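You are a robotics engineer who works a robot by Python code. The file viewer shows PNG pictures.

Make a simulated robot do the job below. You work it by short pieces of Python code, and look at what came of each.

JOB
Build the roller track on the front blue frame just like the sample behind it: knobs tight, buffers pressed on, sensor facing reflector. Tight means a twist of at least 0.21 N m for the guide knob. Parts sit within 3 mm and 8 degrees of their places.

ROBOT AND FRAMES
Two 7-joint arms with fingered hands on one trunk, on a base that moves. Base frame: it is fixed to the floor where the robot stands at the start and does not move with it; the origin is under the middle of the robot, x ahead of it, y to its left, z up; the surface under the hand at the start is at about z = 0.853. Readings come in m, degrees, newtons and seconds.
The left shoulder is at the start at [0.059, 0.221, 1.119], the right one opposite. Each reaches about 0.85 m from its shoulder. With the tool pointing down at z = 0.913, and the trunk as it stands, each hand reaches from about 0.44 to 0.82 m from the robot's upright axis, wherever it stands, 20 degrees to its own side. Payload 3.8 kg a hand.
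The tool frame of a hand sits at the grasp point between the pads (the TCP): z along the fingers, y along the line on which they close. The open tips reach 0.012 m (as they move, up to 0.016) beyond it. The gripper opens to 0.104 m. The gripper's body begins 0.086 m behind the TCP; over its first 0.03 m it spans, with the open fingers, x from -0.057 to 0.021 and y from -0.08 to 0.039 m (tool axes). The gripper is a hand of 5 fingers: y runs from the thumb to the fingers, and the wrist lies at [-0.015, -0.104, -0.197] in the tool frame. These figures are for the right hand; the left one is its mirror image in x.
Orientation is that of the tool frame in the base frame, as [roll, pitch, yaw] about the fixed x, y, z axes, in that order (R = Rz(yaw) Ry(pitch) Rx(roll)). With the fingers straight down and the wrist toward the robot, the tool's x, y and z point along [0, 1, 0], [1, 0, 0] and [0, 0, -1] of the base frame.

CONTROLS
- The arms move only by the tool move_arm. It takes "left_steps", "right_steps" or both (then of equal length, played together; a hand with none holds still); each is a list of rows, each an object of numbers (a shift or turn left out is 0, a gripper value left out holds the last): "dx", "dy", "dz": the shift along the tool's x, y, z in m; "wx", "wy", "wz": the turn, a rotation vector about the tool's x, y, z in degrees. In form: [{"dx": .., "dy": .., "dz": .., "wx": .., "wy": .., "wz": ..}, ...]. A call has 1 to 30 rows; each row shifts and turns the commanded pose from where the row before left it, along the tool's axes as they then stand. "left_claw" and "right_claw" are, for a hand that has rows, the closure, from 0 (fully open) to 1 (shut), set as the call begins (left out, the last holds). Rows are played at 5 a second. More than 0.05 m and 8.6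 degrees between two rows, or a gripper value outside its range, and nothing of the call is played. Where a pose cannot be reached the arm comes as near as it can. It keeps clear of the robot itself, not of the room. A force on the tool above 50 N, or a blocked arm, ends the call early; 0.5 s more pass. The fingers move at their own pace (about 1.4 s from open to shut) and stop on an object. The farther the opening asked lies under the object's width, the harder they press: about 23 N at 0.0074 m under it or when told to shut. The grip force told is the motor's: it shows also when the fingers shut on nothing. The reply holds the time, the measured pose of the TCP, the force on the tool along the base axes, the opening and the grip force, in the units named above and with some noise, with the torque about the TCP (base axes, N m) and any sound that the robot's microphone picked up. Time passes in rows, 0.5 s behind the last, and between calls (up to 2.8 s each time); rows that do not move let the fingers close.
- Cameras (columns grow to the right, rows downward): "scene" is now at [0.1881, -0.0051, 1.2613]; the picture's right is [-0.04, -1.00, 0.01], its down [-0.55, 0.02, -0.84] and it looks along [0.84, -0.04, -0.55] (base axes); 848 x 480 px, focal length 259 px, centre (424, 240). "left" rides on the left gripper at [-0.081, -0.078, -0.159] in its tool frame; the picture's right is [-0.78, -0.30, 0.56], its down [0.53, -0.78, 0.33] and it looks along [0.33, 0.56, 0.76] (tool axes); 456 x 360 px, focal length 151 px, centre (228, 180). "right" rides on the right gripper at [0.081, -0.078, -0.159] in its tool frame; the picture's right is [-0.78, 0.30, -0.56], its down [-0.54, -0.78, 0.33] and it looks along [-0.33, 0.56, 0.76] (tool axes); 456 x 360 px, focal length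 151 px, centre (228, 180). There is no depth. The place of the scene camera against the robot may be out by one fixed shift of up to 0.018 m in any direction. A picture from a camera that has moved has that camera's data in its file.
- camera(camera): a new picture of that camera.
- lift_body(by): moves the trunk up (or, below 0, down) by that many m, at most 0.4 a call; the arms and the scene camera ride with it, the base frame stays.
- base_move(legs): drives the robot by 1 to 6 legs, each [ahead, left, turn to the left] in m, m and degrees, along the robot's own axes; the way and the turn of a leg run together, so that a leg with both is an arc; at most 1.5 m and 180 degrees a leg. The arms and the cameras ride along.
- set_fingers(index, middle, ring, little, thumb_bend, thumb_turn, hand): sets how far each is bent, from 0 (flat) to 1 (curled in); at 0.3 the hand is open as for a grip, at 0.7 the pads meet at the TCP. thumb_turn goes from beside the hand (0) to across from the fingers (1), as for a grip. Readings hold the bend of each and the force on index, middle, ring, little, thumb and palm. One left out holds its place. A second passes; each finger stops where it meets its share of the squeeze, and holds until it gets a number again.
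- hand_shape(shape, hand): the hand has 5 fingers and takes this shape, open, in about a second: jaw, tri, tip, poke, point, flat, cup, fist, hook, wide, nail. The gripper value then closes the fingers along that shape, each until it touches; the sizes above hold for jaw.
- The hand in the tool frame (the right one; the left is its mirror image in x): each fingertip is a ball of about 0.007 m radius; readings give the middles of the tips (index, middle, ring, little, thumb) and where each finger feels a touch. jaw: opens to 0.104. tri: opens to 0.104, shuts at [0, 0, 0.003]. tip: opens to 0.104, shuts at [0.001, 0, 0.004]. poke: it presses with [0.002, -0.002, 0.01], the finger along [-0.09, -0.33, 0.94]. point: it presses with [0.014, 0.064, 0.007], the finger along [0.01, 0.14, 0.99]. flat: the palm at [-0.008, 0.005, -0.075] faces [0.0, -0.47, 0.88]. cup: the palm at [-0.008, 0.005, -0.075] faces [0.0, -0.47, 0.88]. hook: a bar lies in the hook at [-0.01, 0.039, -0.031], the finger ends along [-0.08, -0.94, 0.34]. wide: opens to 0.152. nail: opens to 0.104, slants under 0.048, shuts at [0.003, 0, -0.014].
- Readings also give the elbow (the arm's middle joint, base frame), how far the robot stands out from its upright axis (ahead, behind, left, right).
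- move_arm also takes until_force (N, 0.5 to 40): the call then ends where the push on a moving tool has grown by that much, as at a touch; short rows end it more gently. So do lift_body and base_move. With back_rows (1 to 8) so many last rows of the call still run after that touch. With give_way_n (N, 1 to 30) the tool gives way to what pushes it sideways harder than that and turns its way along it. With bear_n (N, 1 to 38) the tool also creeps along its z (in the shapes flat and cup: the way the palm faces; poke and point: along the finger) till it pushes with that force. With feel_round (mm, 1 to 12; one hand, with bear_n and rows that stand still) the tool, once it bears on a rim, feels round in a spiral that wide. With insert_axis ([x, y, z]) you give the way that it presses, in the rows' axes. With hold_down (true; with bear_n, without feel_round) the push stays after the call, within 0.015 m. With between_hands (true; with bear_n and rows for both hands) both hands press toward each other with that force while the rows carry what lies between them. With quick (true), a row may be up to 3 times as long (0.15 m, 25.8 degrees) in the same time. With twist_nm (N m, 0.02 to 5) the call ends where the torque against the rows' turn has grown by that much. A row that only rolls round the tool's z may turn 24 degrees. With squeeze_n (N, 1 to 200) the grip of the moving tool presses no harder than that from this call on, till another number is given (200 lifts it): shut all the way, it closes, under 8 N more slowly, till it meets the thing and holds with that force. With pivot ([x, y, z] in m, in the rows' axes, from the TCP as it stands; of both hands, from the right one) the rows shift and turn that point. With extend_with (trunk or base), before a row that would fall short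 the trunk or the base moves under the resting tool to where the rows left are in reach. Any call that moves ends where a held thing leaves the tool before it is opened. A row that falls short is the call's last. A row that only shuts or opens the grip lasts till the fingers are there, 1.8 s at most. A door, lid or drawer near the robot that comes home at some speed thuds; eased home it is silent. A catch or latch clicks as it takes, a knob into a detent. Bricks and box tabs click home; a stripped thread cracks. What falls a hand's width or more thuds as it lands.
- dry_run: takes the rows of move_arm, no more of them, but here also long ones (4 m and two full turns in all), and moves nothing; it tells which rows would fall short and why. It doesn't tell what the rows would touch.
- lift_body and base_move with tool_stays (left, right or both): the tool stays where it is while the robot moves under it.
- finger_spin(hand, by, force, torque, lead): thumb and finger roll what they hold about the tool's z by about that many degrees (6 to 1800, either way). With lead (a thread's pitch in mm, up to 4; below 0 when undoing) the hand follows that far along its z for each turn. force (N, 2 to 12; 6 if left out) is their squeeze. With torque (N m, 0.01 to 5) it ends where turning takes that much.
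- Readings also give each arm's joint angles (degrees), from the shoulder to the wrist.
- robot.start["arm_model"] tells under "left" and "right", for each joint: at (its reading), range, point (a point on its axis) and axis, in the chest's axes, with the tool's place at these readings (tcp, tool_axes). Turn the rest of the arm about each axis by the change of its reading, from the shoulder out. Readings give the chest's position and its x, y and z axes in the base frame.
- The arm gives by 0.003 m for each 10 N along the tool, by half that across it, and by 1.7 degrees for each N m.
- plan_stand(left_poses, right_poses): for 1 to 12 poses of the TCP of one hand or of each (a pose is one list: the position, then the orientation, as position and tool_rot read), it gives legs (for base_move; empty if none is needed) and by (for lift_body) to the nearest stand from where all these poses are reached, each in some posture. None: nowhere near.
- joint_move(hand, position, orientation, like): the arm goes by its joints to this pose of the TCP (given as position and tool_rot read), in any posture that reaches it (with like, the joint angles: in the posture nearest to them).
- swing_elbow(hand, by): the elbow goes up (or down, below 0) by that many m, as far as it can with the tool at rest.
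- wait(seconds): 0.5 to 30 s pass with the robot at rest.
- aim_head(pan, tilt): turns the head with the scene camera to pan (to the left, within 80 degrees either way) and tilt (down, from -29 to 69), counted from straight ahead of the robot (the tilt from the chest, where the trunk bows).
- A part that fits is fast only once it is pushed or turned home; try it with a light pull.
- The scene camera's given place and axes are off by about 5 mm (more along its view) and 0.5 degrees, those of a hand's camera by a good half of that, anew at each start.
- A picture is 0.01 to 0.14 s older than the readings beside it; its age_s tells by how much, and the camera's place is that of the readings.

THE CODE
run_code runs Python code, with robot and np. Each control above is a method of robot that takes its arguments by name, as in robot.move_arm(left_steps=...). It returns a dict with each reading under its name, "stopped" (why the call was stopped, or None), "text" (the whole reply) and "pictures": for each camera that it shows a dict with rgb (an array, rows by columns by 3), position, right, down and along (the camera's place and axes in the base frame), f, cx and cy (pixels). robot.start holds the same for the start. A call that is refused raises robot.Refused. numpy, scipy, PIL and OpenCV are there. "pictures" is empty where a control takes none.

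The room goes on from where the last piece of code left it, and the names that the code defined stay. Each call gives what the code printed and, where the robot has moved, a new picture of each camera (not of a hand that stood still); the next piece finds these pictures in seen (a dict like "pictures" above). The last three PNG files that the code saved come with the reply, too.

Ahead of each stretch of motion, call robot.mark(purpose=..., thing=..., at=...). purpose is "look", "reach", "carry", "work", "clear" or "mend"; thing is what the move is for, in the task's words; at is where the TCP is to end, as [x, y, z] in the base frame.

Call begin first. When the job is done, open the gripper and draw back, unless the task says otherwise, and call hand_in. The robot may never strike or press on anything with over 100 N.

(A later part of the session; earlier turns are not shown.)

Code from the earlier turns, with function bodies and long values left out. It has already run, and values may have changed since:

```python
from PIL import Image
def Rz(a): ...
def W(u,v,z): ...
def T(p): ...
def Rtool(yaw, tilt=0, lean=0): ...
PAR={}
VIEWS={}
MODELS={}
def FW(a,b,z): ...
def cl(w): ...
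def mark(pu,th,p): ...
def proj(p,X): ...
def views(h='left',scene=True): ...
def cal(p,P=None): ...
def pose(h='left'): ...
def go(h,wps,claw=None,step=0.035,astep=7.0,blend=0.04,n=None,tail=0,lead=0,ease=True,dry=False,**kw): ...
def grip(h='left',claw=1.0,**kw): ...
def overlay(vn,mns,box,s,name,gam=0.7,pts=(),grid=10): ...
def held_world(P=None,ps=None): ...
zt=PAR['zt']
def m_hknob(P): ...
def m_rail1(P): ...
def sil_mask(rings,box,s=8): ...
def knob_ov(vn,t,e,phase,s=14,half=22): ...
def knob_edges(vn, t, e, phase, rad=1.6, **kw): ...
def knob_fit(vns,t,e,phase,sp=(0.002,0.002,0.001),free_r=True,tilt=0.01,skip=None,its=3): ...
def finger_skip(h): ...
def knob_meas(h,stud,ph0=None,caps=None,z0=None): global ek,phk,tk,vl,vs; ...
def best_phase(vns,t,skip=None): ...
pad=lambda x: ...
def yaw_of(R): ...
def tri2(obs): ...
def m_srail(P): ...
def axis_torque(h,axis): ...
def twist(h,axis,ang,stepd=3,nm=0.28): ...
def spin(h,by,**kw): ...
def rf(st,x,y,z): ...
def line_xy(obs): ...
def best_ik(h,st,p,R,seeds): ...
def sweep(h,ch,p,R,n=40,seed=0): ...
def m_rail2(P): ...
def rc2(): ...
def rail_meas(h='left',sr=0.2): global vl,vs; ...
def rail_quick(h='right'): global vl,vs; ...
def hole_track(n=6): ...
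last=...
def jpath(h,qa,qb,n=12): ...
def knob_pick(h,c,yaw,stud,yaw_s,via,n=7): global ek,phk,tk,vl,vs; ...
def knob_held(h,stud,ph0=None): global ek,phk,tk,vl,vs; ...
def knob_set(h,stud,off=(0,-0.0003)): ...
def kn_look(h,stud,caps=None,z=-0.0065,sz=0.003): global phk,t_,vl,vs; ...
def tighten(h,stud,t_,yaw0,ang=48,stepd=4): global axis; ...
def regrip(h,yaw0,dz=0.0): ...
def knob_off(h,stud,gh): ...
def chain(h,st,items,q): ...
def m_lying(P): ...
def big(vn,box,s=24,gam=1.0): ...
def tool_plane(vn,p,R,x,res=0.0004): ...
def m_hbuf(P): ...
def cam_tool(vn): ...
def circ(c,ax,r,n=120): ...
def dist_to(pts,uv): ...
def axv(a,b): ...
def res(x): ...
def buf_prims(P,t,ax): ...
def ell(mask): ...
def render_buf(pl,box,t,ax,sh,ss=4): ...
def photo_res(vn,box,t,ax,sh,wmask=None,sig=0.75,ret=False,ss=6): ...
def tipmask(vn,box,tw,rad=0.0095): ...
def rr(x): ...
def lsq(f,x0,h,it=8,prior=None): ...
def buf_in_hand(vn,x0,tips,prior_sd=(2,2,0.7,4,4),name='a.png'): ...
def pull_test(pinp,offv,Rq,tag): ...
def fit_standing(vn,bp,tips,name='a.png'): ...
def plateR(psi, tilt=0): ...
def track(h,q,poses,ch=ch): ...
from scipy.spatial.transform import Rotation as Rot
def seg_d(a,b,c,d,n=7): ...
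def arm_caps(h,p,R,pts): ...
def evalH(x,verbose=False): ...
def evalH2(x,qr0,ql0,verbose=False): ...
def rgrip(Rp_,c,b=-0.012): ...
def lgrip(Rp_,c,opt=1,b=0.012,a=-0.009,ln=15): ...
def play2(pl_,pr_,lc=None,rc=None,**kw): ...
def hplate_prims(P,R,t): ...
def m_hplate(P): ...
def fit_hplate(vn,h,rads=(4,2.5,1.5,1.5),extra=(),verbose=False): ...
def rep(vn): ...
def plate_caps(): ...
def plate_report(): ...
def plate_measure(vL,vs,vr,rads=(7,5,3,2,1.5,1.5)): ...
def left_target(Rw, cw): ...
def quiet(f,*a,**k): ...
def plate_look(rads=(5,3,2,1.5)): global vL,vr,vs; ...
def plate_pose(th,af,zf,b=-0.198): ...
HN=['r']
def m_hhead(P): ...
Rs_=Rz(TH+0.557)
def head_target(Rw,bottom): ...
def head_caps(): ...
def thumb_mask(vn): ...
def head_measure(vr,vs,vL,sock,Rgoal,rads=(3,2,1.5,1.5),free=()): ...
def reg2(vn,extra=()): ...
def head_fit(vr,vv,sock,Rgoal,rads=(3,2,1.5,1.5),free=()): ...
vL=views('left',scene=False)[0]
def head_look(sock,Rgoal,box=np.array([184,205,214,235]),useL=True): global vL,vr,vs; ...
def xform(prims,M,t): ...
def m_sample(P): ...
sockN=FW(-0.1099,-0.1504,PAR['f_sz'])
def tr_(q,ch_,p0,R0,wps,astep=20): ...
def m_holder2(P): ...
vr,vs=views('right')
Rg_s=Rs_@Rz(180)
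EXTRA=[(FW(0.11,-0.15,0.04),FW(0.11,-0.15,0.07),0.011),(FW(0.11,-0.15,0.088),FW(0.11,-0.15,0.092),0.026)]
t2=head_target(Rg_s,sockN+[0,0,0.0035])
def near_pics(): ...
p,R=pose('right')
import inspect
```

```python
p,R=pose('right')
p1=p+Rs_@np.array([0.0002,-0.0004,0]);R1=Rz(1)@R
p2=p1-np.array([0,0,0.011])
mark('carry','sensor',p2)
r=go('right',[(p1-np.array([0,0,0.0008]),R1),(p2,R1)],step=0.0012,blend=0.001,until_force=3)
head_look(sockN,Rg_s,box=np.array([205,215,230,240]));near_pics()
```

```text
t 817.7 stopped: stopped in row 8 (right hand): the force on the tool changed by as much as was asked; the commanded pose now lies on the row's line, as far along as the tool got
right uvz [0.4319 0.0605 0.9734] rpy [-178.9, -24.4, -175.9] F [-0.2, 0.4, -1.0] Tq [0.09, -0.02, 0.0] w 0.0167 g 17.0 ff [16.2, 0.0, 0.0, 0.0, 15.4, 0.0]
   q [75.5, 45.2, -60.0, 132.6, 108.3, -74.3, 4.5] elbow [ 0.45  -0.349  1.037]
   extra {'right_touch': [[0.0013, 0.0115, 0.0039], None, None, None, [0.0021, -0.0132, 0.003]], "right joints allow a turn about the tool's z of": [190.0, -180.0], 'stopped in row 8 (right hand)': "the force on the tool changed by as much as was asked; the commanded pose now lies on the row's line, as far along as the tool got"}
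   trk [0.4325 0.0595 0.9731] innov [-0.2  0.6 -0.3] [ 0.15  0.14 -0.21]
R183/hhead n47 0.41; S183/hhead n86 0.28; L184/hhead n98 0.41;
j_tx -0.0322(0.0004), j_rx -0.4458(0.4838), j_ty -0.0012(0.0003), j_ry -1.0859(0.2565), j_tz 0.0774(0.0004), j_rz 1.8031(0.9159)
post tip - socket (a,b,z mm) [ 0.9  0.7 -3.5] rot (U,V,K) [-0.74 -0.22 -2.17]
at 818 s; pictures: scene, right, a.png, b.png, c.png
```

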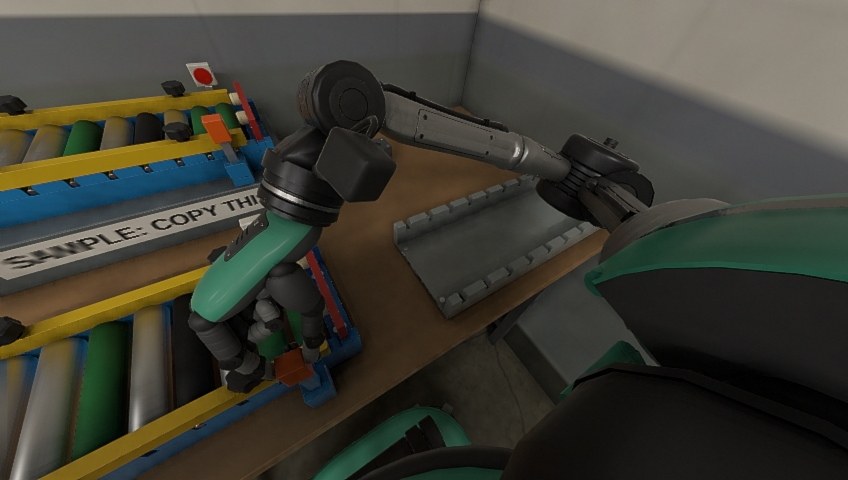

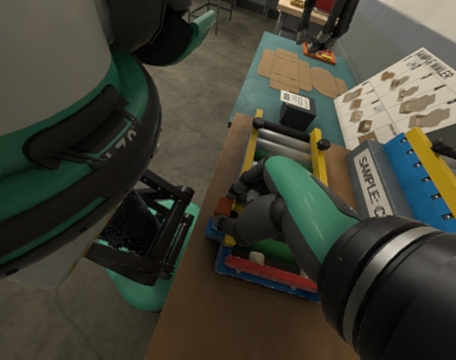

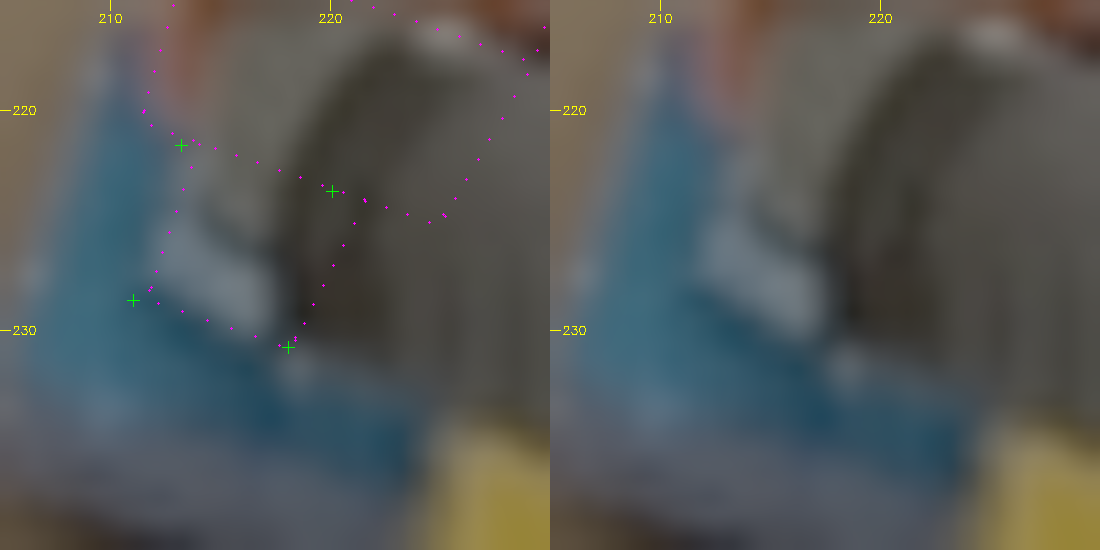

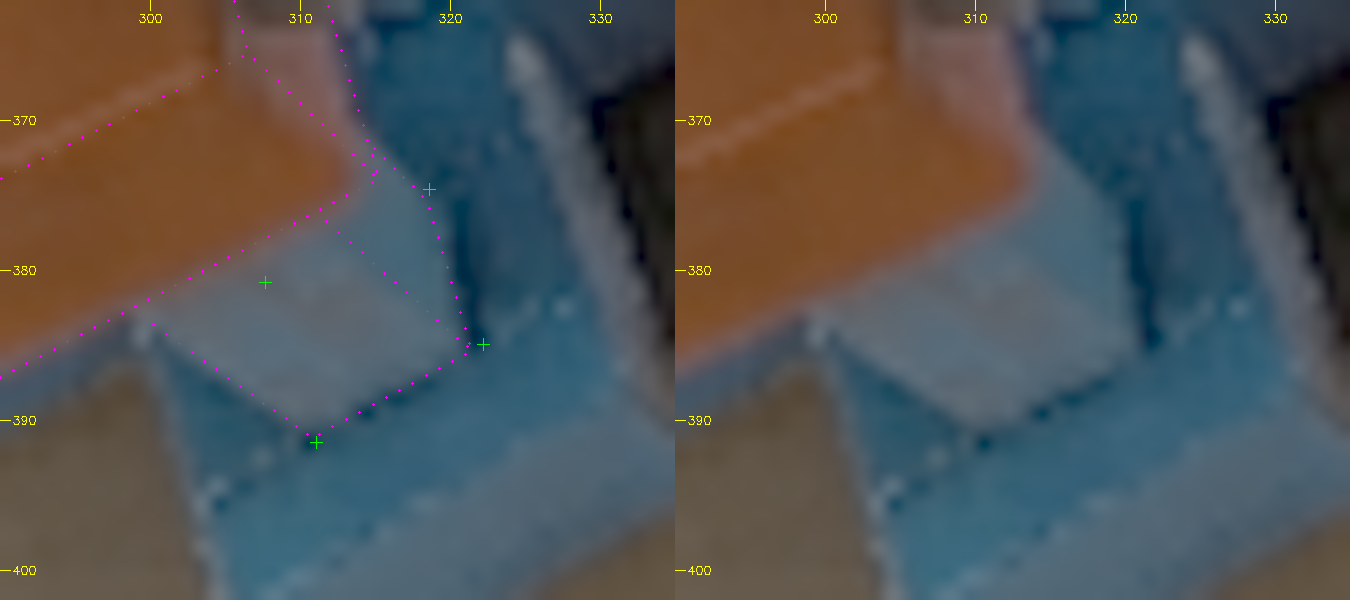

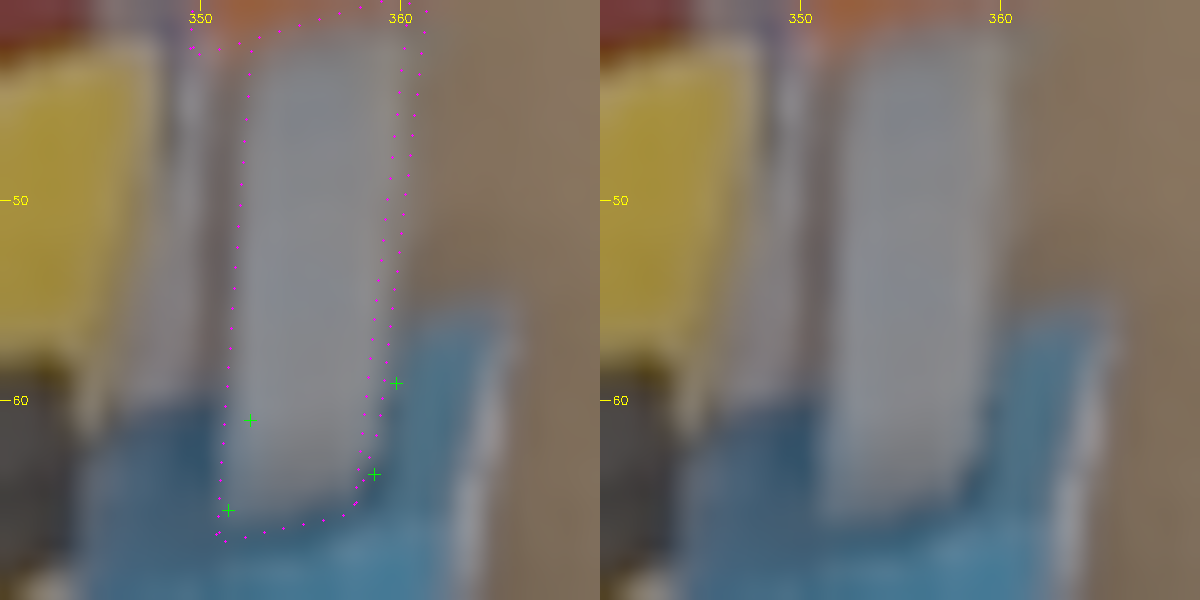

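```python
print({k:round(v,4) for k,v in PAR.items() if k.startswith(HN[0]+'_') or k.startswith('so') or k.startswith('sk')})
print(list(VIEWS.keys())[-12:])
print(HN)
print(T(sockN), Rs_)
```

```text
{'s_u': np.float64(0.8835), 's_v': np.float64(-0.1613), 's_yaw': np.float64(-0.5315), 's_a': np.float64(0.0099), 's_b': np.float64(0.012), 's_z0': np.float64(0.0603), 's_z1': np.float64(0.0925), 's_p': np.float64(0.006), 's_pb': 0.0}
['R177', 'S177', 'L178', 'R179', 'S179', 'L180', 'R181', 'S181', 'L182', 'R183', 'S183', 'L184']
['s']
[0.4281 0.0589 0.8922] [[ 0.9896 -0.1436  0.    ]
 [ 0.1436  0.9896  0.    ]
 [ 0.      0.      1.    ]]
at 818 s; pictures: none, as the robot has not moved
```

```python
pts=[sockN+Rs_@[a*0.0063,b*0.0063,0] for a in (-1,1) for b in (-1,1)]
b1=np.array([292,365,330,400])
A=np.hstack([overlay(v,[],b1,18,None,pts=pts,gam=0.6) for v in ('S181','S183')])
b2=np.array([344,48,370,76])
B=np.hstack([overlay(v,[],b2,26,None,pts=pts,gam=0.6) for v in ('L182','L184')])
b3=np.array([205,215,228,238])
C=np.hstack([overlay(v,[],b3,28,None,pts=pts,gam=0.5) for v in ('R181','R183')])
Image.fromarray(A).save('a.png');Image.fromarray(B).save('b.png');Image.fromarray(C).save('c.png')
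for v in ('S183','L184','R183'):
    c=cal(VIEWS[v]);print(v,(Rs_.T@(c['position']-sockN)).round(3))
    print([ (a,b,proj(c,sockN+Rs_@[a*0.0063,b*0.0063,0])[0].round(1)) for a in (-1,1) for b in (-1,1)])
```

```text
S183 [-0.104 -0.045  0.346]
[(-1, -1, array([322.2, 385. ])), (-1, 1, array([311.1, 391.5])), (1, -1, array([318.6, 374.7])), (1, 1, array([307.7, 380.9]))]
L184 [-0.037  0.392  0.327]
[(-1, -1, array([359.8,  59.2])), (-1, 1, array([358.7,  63.7])), (1, -1, array([352.5,  61. ])), (1, 1, array([351.4,  65.5]))]
R183 [-0.008 -0.073  0.265]
[(-1, -1, array([211.1, 228.7])), (-1, 1, array([213.2, 221.6])), (1, -1, array([218.1, 230.8])), (1, 1, array([220.1, 223.7]))]
at 818 s; pictures: a.png, b.png, c.png
```

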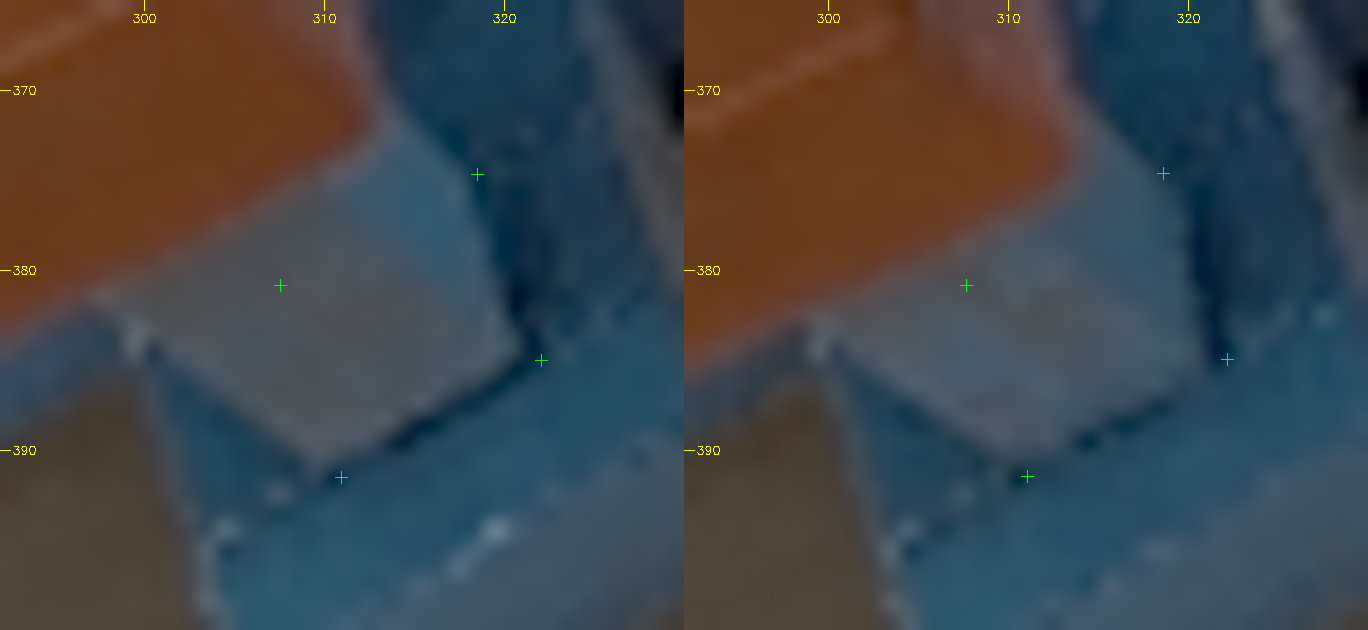

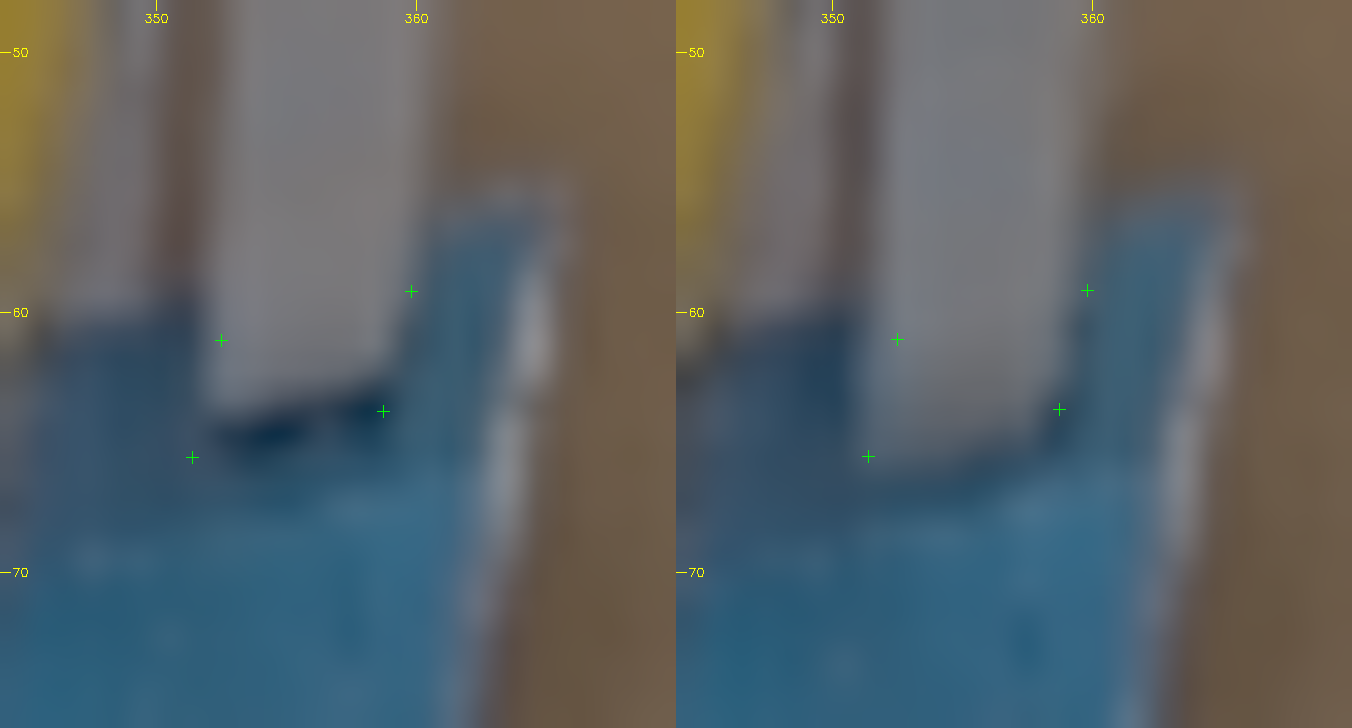

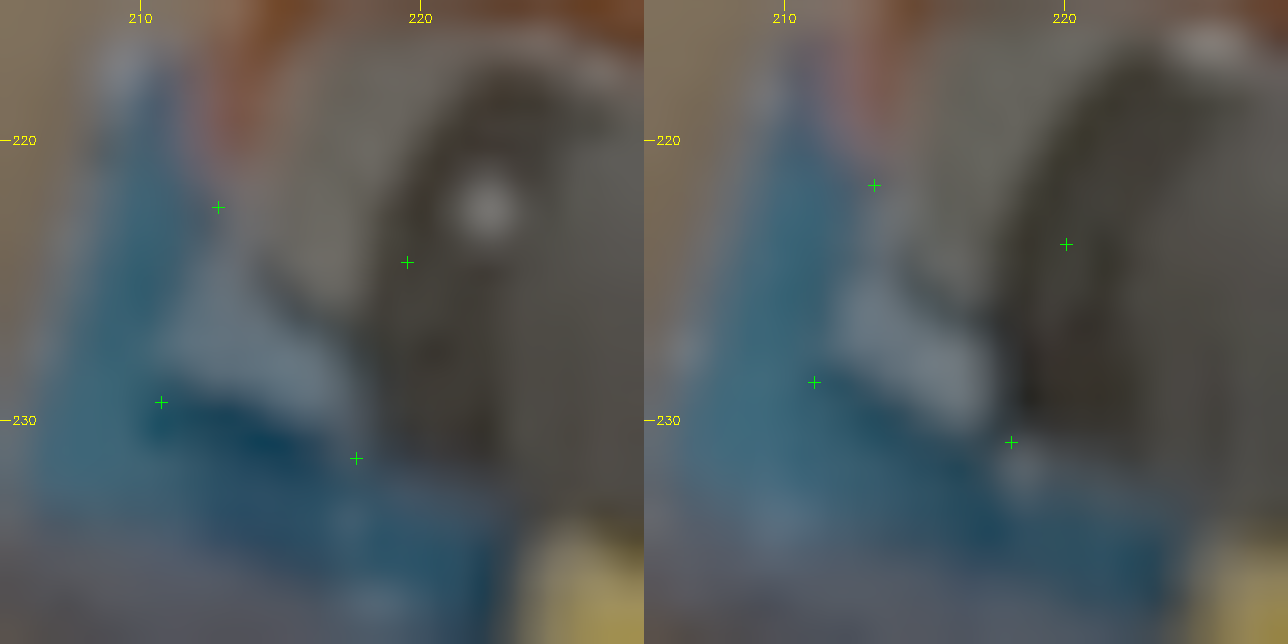

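```python
p,R=pose('right')
Rw,tw_=held_world()
pt,Rt=head_target(Rg_s,sockN+Rs_@np.array([-0.0002,-0.0001,-0.0030]))
print((Rs_.T@(pt-p)*1000).round(2),np.degrees(Rot.from_matrix(Rt@R.T).as_rotvec()).round(2))
p2=pt-np.array([0,0,0.010])
mark('carry','sensor',p2)
r=go('right',[(pt,Rt),(p2,Rt)],step=0.0012,astep=1.0,blend=0.0005,until_force=3.5)
head_look(sockN,Rg_s,box=np.array([205,215,230,240]));near_pics()
```

```text
[-0.88 -1.79  0.5 ] [0.7  0.32 2.17]
t 820.6 stopped: None
right uvz [0.4325 0.0576 0.9646] rpy [-179.4, -24.4, -173.2] F [-0.5, -0.2, 0.1] Tq [0.02, 0.04, 0.0] w 0.0166 g 15.9 ff [16.3, 0.0, 0.1, 0.0, 15.5, 0.0]
   q [74.1, 45.1, -60.5, 131.9, 108.3, -74.7, 1.1] elbow [ 0.446 -0.349  1.028]
   extra {'right_touch': [[0.001, 0.0107, 0.004], None, None, None, [0.0012, -0.0132, 0.0028]], "right joints allow a turn about the tool's z of": [200.0, -170.0]}
   trk [0.4318 0.0576 0.9639] innov [ 0.6 -0.6  0.6] [-0.15 -0.11  0.14]
R185/hhead n48 0.27; S185/hhead n73 0.32; L186/hhead n54 0.32;
j_tx -0.0326(0.0006), j_rx -0.0852(0.6027), j_ty 0.0004(0.0005), j_ry 0.6383(0.3739), j_tz 0.0781(0.0006), j_rz -2.2206(1.0192)
post tip - socket (a,b,z mm) [  0.6   0.4 -13.3] rot (U,V,K) [0.69 0.35 2.11]
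at 821 s; pictures: scene, right, a.png, b.png, c.png
```

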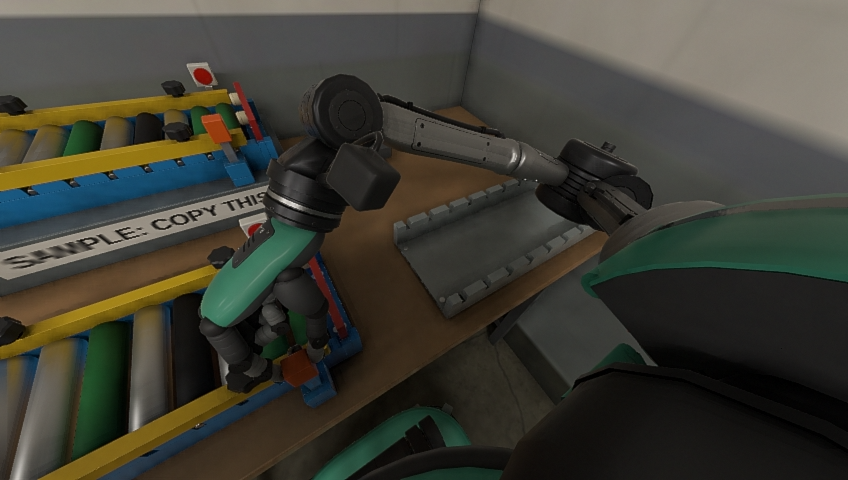

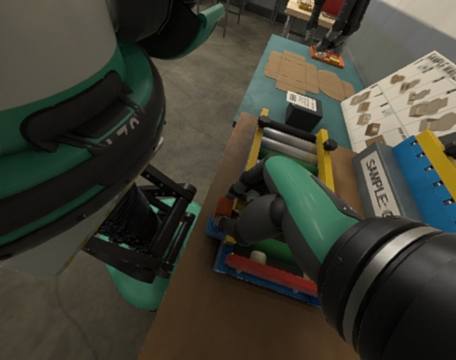

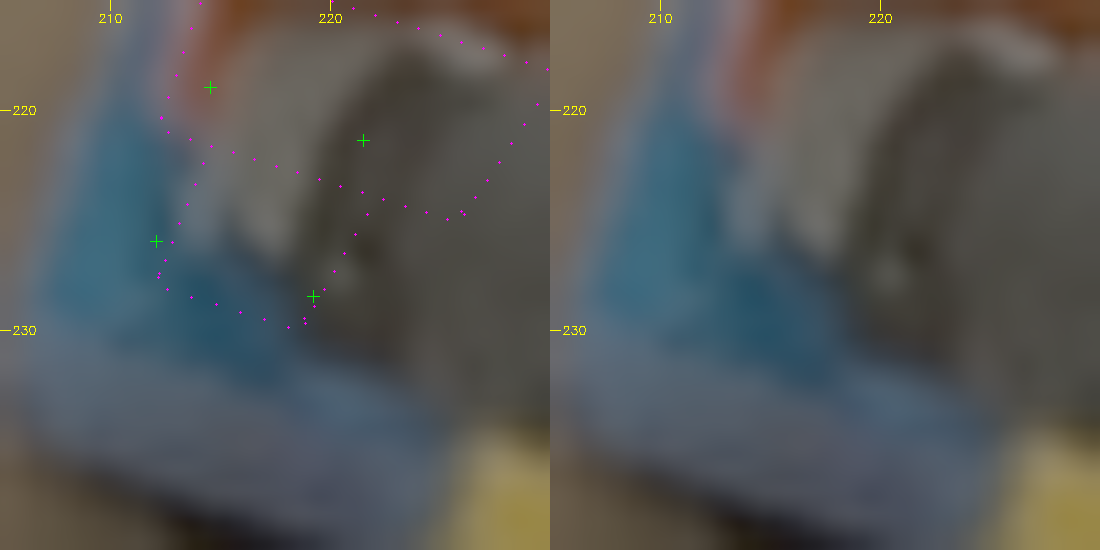

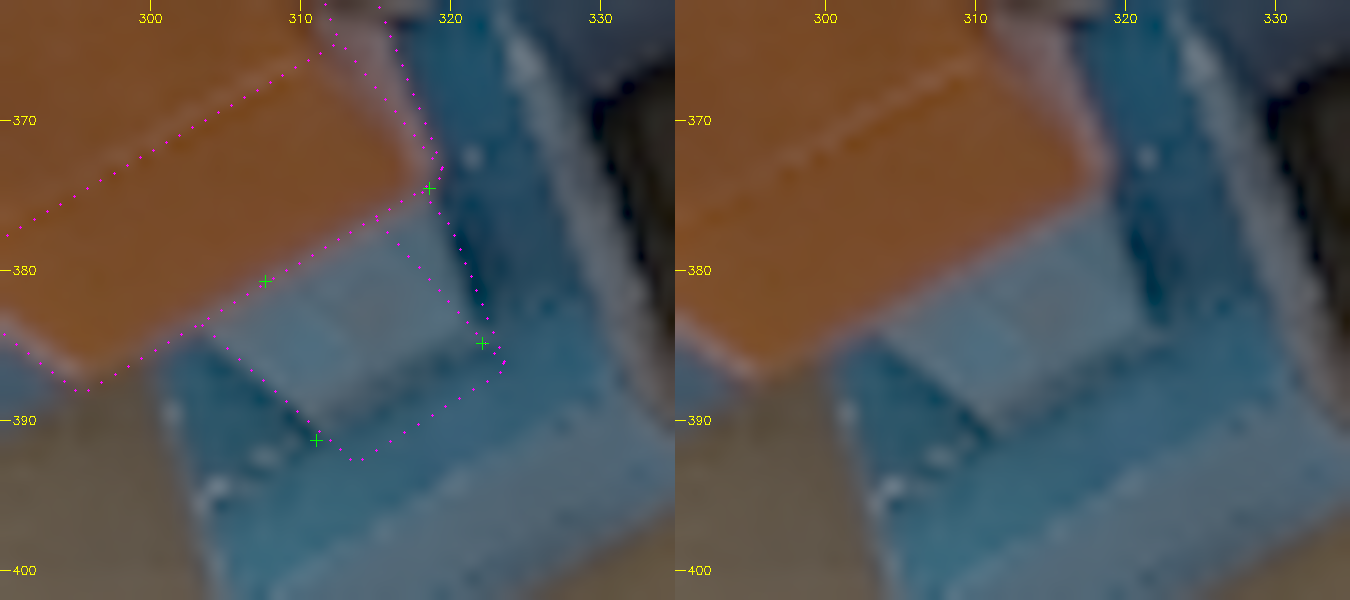

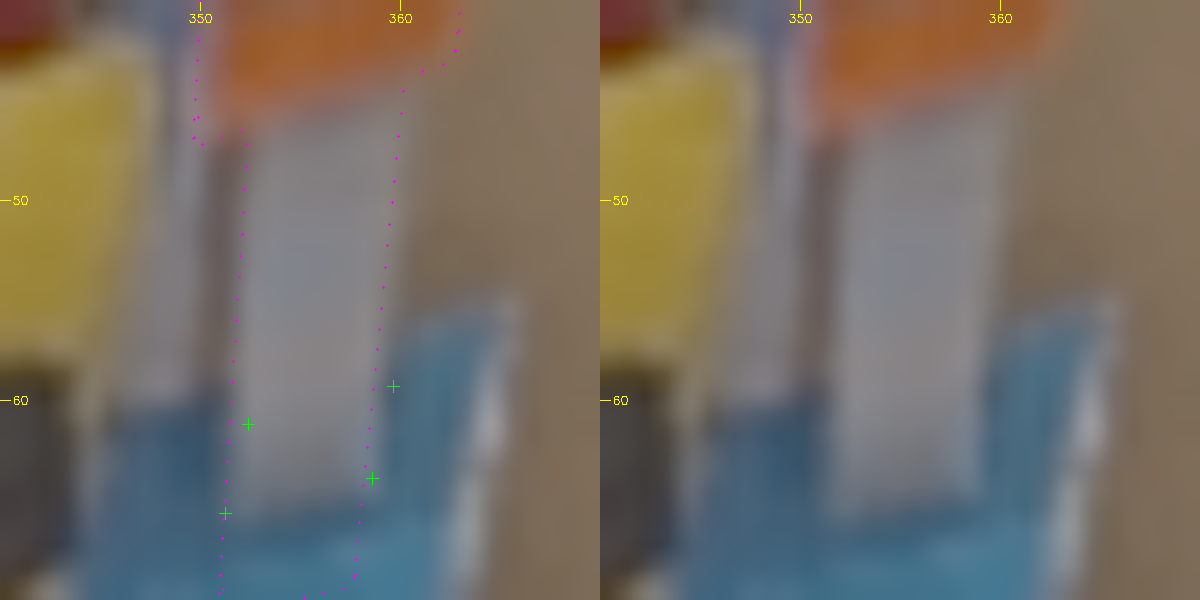

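```python
p,R=pose('right')
p2=p-np.array([0,0,0.018])
mark('work','sensor',p-np.array([0,0,0.012]))
r=go('right',[(p2,Rz(-0.7)@R)],step=0.003,ease=False,until_force=8)
print(r['text'])
head_look(sockN,Rg_s,box=np.array([205,210,232,237]));near_pics()
```

```text
t 822.6 stopped: stopped in row 7 (right hand): the force on the tool changed by as much as was asked; the commanded pose now lies on the row's line, as far along as the tool got
right uvz [0.4335 0.0576 0.953 ] rpy [-179.5, -24.5, -173.8] F [-0.2, 0.7, 0.9] Tq [0.04, -0.01, 0.01] w 0.0174 g 15.6 ff [16.5, 0.0, 0.0, 0.0, 15.8, 0.1]
   q [72.5, 45.7, -61.3, 132.2, 106.6, -73.8, 0.4] elbow [ 0.446 -0.351  1.028]
   extra {'right_touch': [[0.0003, 0.0116, 0.0043], None, None, None, [0.0005, -0.0126, 0.0028]], "right joints allow a turn about the tool's z of": [200.0, -180.0], 'stopped in row 7 (right hand)': "the force on the tool changed by as much as was asked; the commanded pose now lies on the row's line, as far along as the tool got"}
   trk [0.4323 0.0577 0.9523] innov [ 1.3  0.3 -0.5] [-0.02  0.   -0.08]
clock: 822.6
left_position: [0.4316, 0.5129, 1.0629]
left_tool_rot: [179.9, 0.1, 52.6]
left_force: [0.0, 0.3, 0.3]
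left_ft_torque: [0.01, -0.01, 0.02]
left_grip_width: 0.0243
left_grasp_force: 0.1
left_shape: jaw
left_bend: [0.61, 0.61, 0.61, 0.61, 0.61, 1.0]
left_finger forces: [0.0, 0.1, 0.0, 0.1, 0.1, 0.1]
left_fingertips: [[-0.0067, 0.0189, 0.004], [0.0111, 0.019, 0.0033], [0.0287, 0.0189, 0.0002], [0.0443, 0.0211, -0.0121], [0.0003, -0.0208, 0.0035]]
left_joint angles: [114.4, 114.4, -73.8, 123.2, 121.7, -85.9, -29.8]
left_elbow: [0.0718, 0.5736, 1.103]
right_position: [0.4219, 0.1152, 0.953]
right_tool_rot: [-179.5, -24.5, -173.8]
right_force: [-0.2, 0.7, 0.9]
right_ft_torque: [0.04, -0.01, 0.01]
right_grip_width: 0.0174
right_grasp_force: 15.6
right_shape: tip
right_bend: [0.63, 1.0, 1.0, 1.0, 0.62, 1.0]
right_finger forces: [16.5, 0.0, 0.0, 0.0, 15.8, 0.1]
right_fingertips: [[0.0012, 0.0149, 0.0044], [-0.008, -0.0022, -0.0589], [-0.0245, -0.0033, -0.0656], [-0.0368, -0.0046, -0.071], [0.0013, -0.0168, 0.0034]]
right_touch: [[0.0003, 0.0116, 0.0043], -, -, -, [0.0005, -0.0126, 0.0028]]
right_joint angles: [72.5, 45.7, -61.3, 132.2, 106.6, -73.8, 0.4]
right_elbow: [0.4893, -0.2883, 1.0278]
right joints allow a turn about the tool's z of: [200.0, -180.0]
trunk travel left (down, up): [-0.199, 0.258]
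robot x, y, heading: [0.1723, 0.0848, 7.6]
stands out: [0.4, 0.388, 0.558, 0.477]
chest position: [0.1906, 0.0875, 1.1245]
chest axes: [[0.976, 0.1313, -0.1739], [-0.1334, 0.9911, -0.0002], [0.1724, 0.0234, 0.9848]]
head pan, tilt: [-32.0, 42.0]
stopped in row 7 (right hand): the force on the tool changed by as much as was asked; the commanded pose now lies on the row's line, as far along as the tool got
R187/hhead n50 0.43; S187/hhead n64 0.28; L188/hhead n53 0.35;
j_tx -0.0317(0.0006), j_rx 0.0190(0.5988), j_ty 0.0002(0.0006), j_ry 0.3797(0.4518), j_tz 0.0773(0.0006), j_rz 0.4238(1.0623)
post tip - socket (a,b,z mm) [  0.6   1.  -24.2] rot (U,V,K) [0.6  0.82 1.2 ]
at 823 s; pictures: scene, right, a.png, b.png, c.png
```

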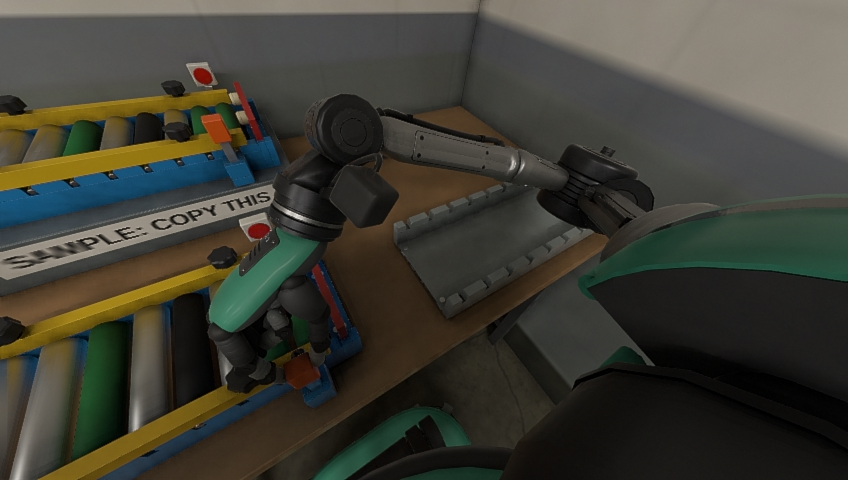

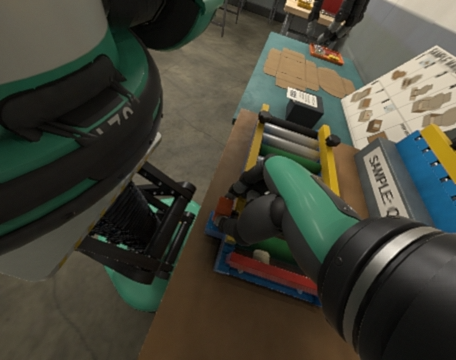

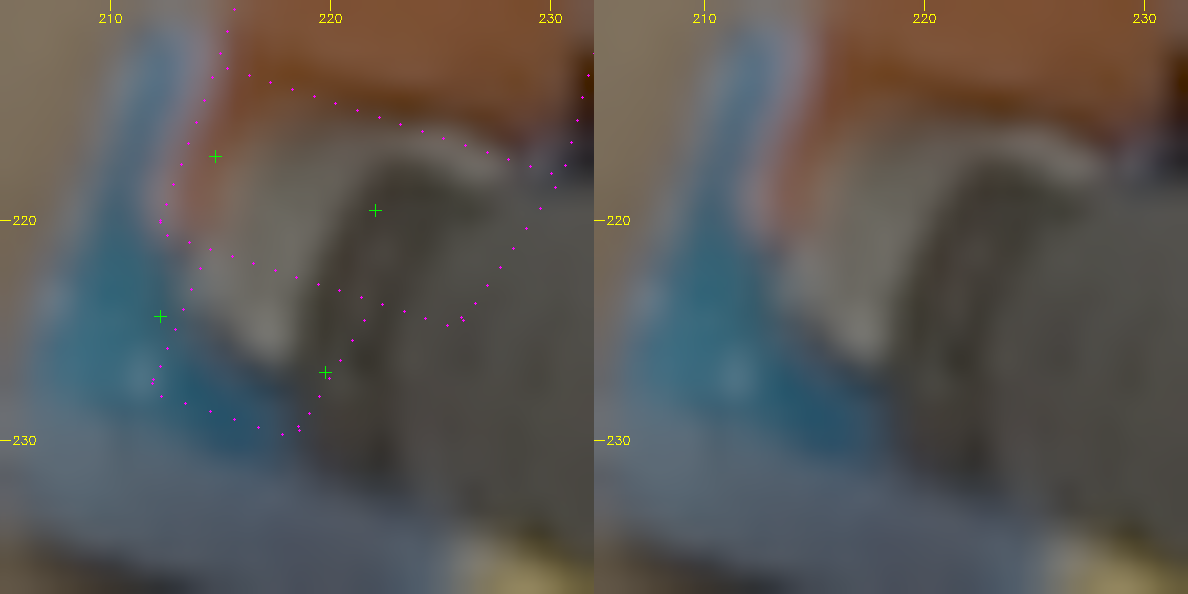

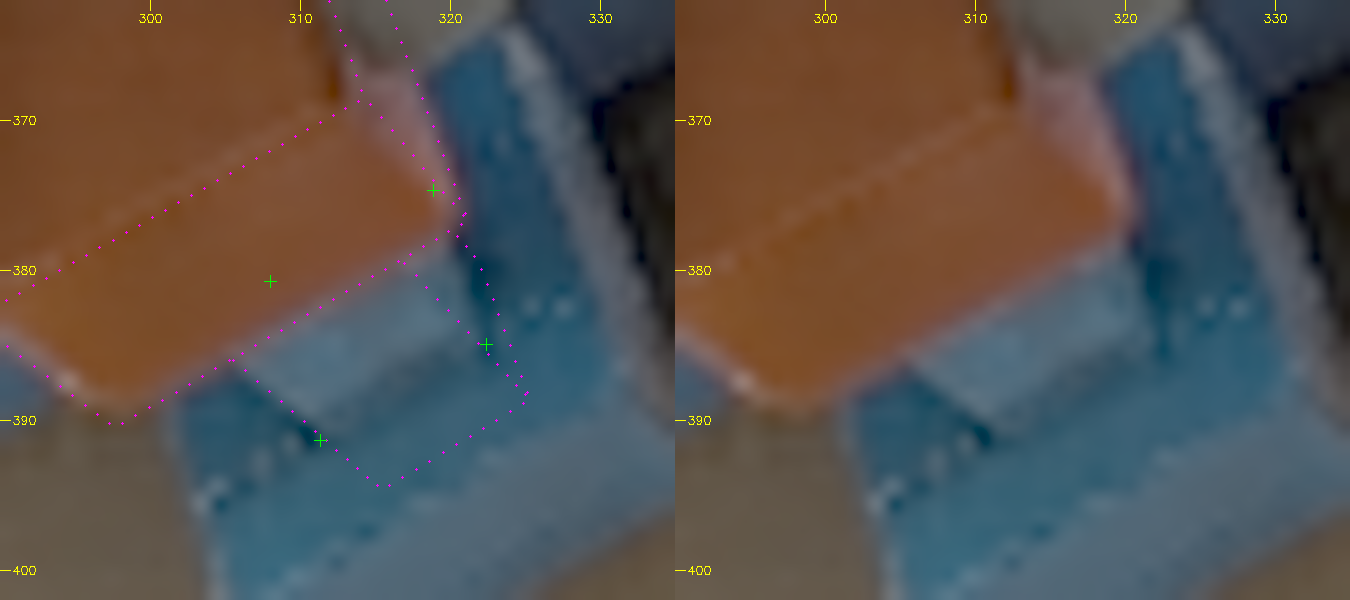

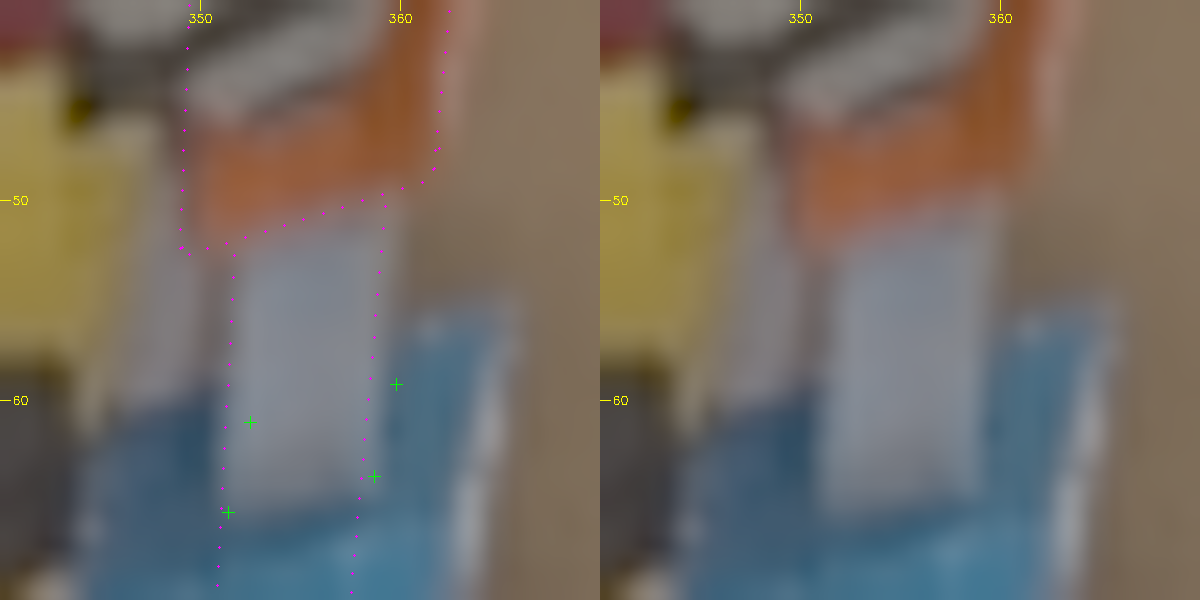

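```python
p,R=pose('right')
print(zt,{k:round(float(v),4) for k,v in PAR.items() if k.startswith('k') or k.startswith('g')})
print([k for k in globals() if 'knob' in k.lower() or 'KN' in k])
F0=FW(0,0,0)
tip=p+R@np.array([0.001,0.025,0.004]);print('index tip open (a,b,z)',Rs_.T@(tip-F0))
tip=p+R@np.array([0.001,-0.026,0.004]);print('thumb tip open (a,b,z)',Rs_.T@(tip-F0))
print(Rs_.T@(sockN-F0))
wps=[(p+np.array([0,0,0.045]),R),(W(0.45,-0.03,zt+0.18),Rtool(80,0,22)),(W(0.56,-0.20,zt+0.21),Rtool(45,0,10))]
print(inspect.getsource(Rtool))
print(Rot.from_matrix(Rtool(90,0,25)@R.T).as_rotvec(degrees=True))
go('right',wps,dry=True)
```

```text
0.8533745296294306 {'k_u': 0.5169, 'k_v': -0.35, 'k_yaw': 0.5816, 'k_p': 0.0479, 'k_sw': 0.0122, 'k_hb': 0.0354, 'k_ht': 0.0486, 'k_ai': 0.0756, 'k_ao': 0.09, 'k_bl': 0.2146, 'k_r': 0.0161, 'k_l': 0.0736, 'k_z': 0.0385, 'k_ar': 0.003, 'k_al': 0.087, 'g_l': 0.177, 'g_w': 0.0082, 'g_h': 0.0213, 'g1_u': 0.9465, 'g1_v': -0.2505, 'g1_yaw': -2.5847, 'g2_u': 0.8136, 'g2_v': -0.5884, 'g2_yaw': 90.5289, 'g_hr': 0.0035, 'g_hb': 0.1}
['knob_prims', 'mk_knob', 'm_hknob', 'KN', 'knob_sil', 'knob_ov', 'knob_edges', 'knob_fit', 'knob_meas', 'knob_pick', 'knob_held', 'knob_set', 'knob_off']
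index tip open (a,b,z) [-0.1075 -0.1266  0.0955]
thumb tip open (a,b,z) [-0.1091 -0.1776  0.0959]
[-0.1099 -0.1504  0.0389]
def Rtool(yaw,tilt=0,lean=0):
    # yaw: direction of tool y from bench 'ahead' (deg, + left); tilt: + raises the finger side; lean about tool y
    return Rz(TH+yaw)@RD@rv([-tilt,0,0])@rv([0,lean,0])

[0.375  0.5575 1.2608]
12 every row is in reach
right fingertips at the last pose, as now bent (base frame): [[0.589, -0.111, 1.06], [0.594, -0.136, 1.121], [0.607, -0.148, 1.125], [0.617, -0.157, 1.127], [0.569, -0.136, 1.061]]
at 823 s; pictures: scene
```

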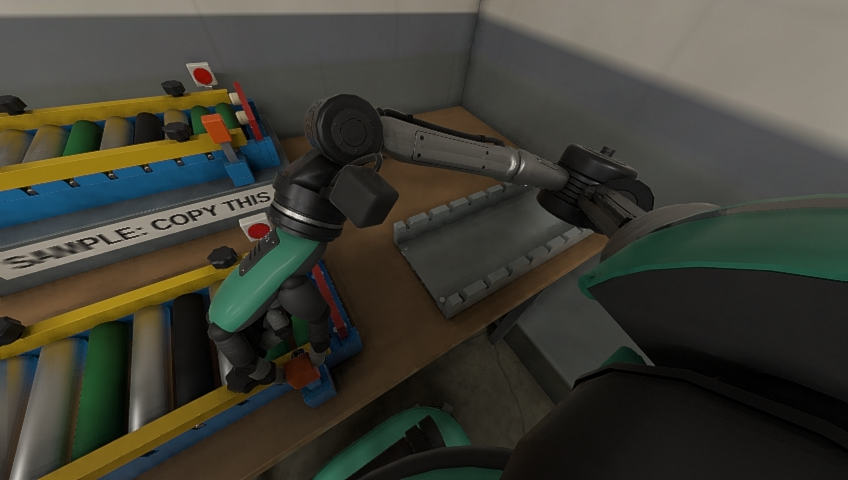

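```python
mark('clear','sensor',wps[-1][0])
r=grip('right',cl(0.036))
print(r['right_finger forces'],r['right_grip_width'])
if max(r['right_finger forces'])<1.0 and r['right_grip_width']>0.028:
    p,R=pose('right')
    wps=[(p+np.array([0,0,0.05]),R),(W(0.45,-0.03,zt+0.18),Rtool(80,0,22)),(W(0.56,-0.20,zt+0.21),Rtool(45,0,10))]
    r=go('right',wps,step=0.03,blend=0.02)
```

```text
t 824.1 stopped: None
right uvz [0.4335 0.0573 0.9526] rpy [-179.4, -24.5, -173.8] F [0.2, -0.3, 0.3] Tq [-0.01, 0.04, 0.03] w 0.0355 g 0.0 ff [0.0, 0.0, 0.1, 0.0, 0.1, 0.0]
   q [72.5, 45.7, -61.3, 132.2, 106.6, -73.8, 0.5] elbow [ 0.446 -0.351  1.028]
   extra {'left_mean force': [0.05, -0.13, 0.19], 'right_mean force': [0.05, 0.36, 0.52], "right joints allow a turn about the tool's z of": [200.0, -180.0]}
   trk [0.4325 0.0577 0.9521] innov [ 0.8 -0.1 -0.3] [-0.11  0.01  0.01]
   tips [[-0.0006, 0.026, 0.0037], [-0.0083, -0.0041, -0.0479], [-0.025, -0.0064, -0.0581], [-0.0363, -0.0082, -0.0624], [0.0004, -0.0259, 0.0032]]
[0.0, 0.0, 0.1, 0.0, 0.1, 0.0] 0.0355
t 827.4 stopped: None
right uvz [ 0.559  -0.1997  1.0647] rpy [-179.9, -10.2, 142.4] F [-0.3, 0.1, 0.1] Tq [0.02, -0.04, -0.01] w 0.0355 g 0.1 ff [0.1, 0.0, 0.1, 0.0, 0.1, 0.0]
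   q [71.3, 94.4, -36.6, 123.4, 122.0, -74.3, -8.1] elbow [ 0.247 -0.451  1.144]
   extra {"right joints allow a turn about the tool's z of": [80.0, -80.0]}
   trk [ 0.5596 -0.1998  1.0636] innov [-0.9  0.7  0.7] [ 0.07  0.21 -0.28]
at 827 s; pictures: scene, right
```

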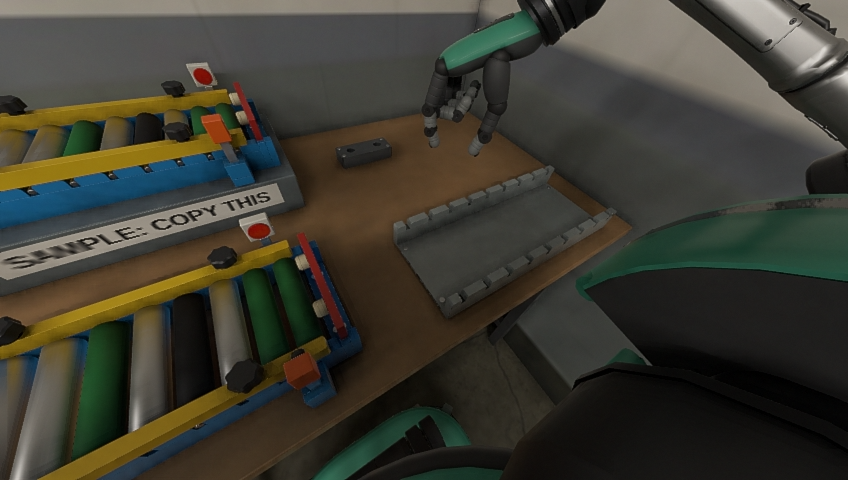

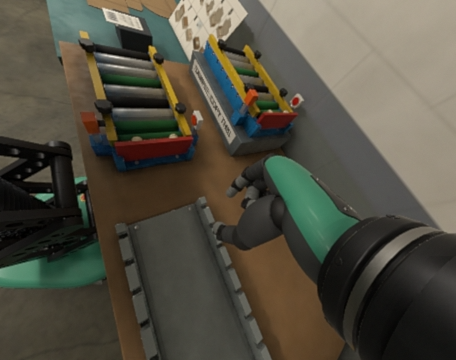

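```python
vr,vs=views('right');vL=views('left',scene=False)[0]
for vn in (vr,vs,vL): quiet(reg2,vn,EXTRA)
A=np.hstack([overlay(vs,[],np.array([150,50,290,200]),5,None,gam=0.7,grid=50),overlay(vs,[],np.array([205,205,375,415]),4,None,gam=0.7,grid=50)[:750]])
Image.fromarray(A).save('a.png')
overlay(vr,[],np.array([70,20,320,180]),6,'b.png',gam=0.7,grid=50)
overlay(vL,[],np.array([60,0,456,260]),3,'c.png',gam=0.7,grid=50)
print(list(MODELS.keys()))
```

```text
['frame', 'studs', 'rack', 'held', 'rack8', 'frameR', 'rackN', 'frame0', 'rack7', 'g1', 'g2', 'plate', 'holder', 'n1', 'n2', 'n3', 'n4', 'b1', 'b2', 'hrail', 'hknob', 'rail1', 'srail', 'rail2', 'ly', 'hbuf', 'hplate', 'hhead', 'plateF', 'asm', 'sample', 'holder2']
at 827 s; pictures: a.png, b.png, c.png
```

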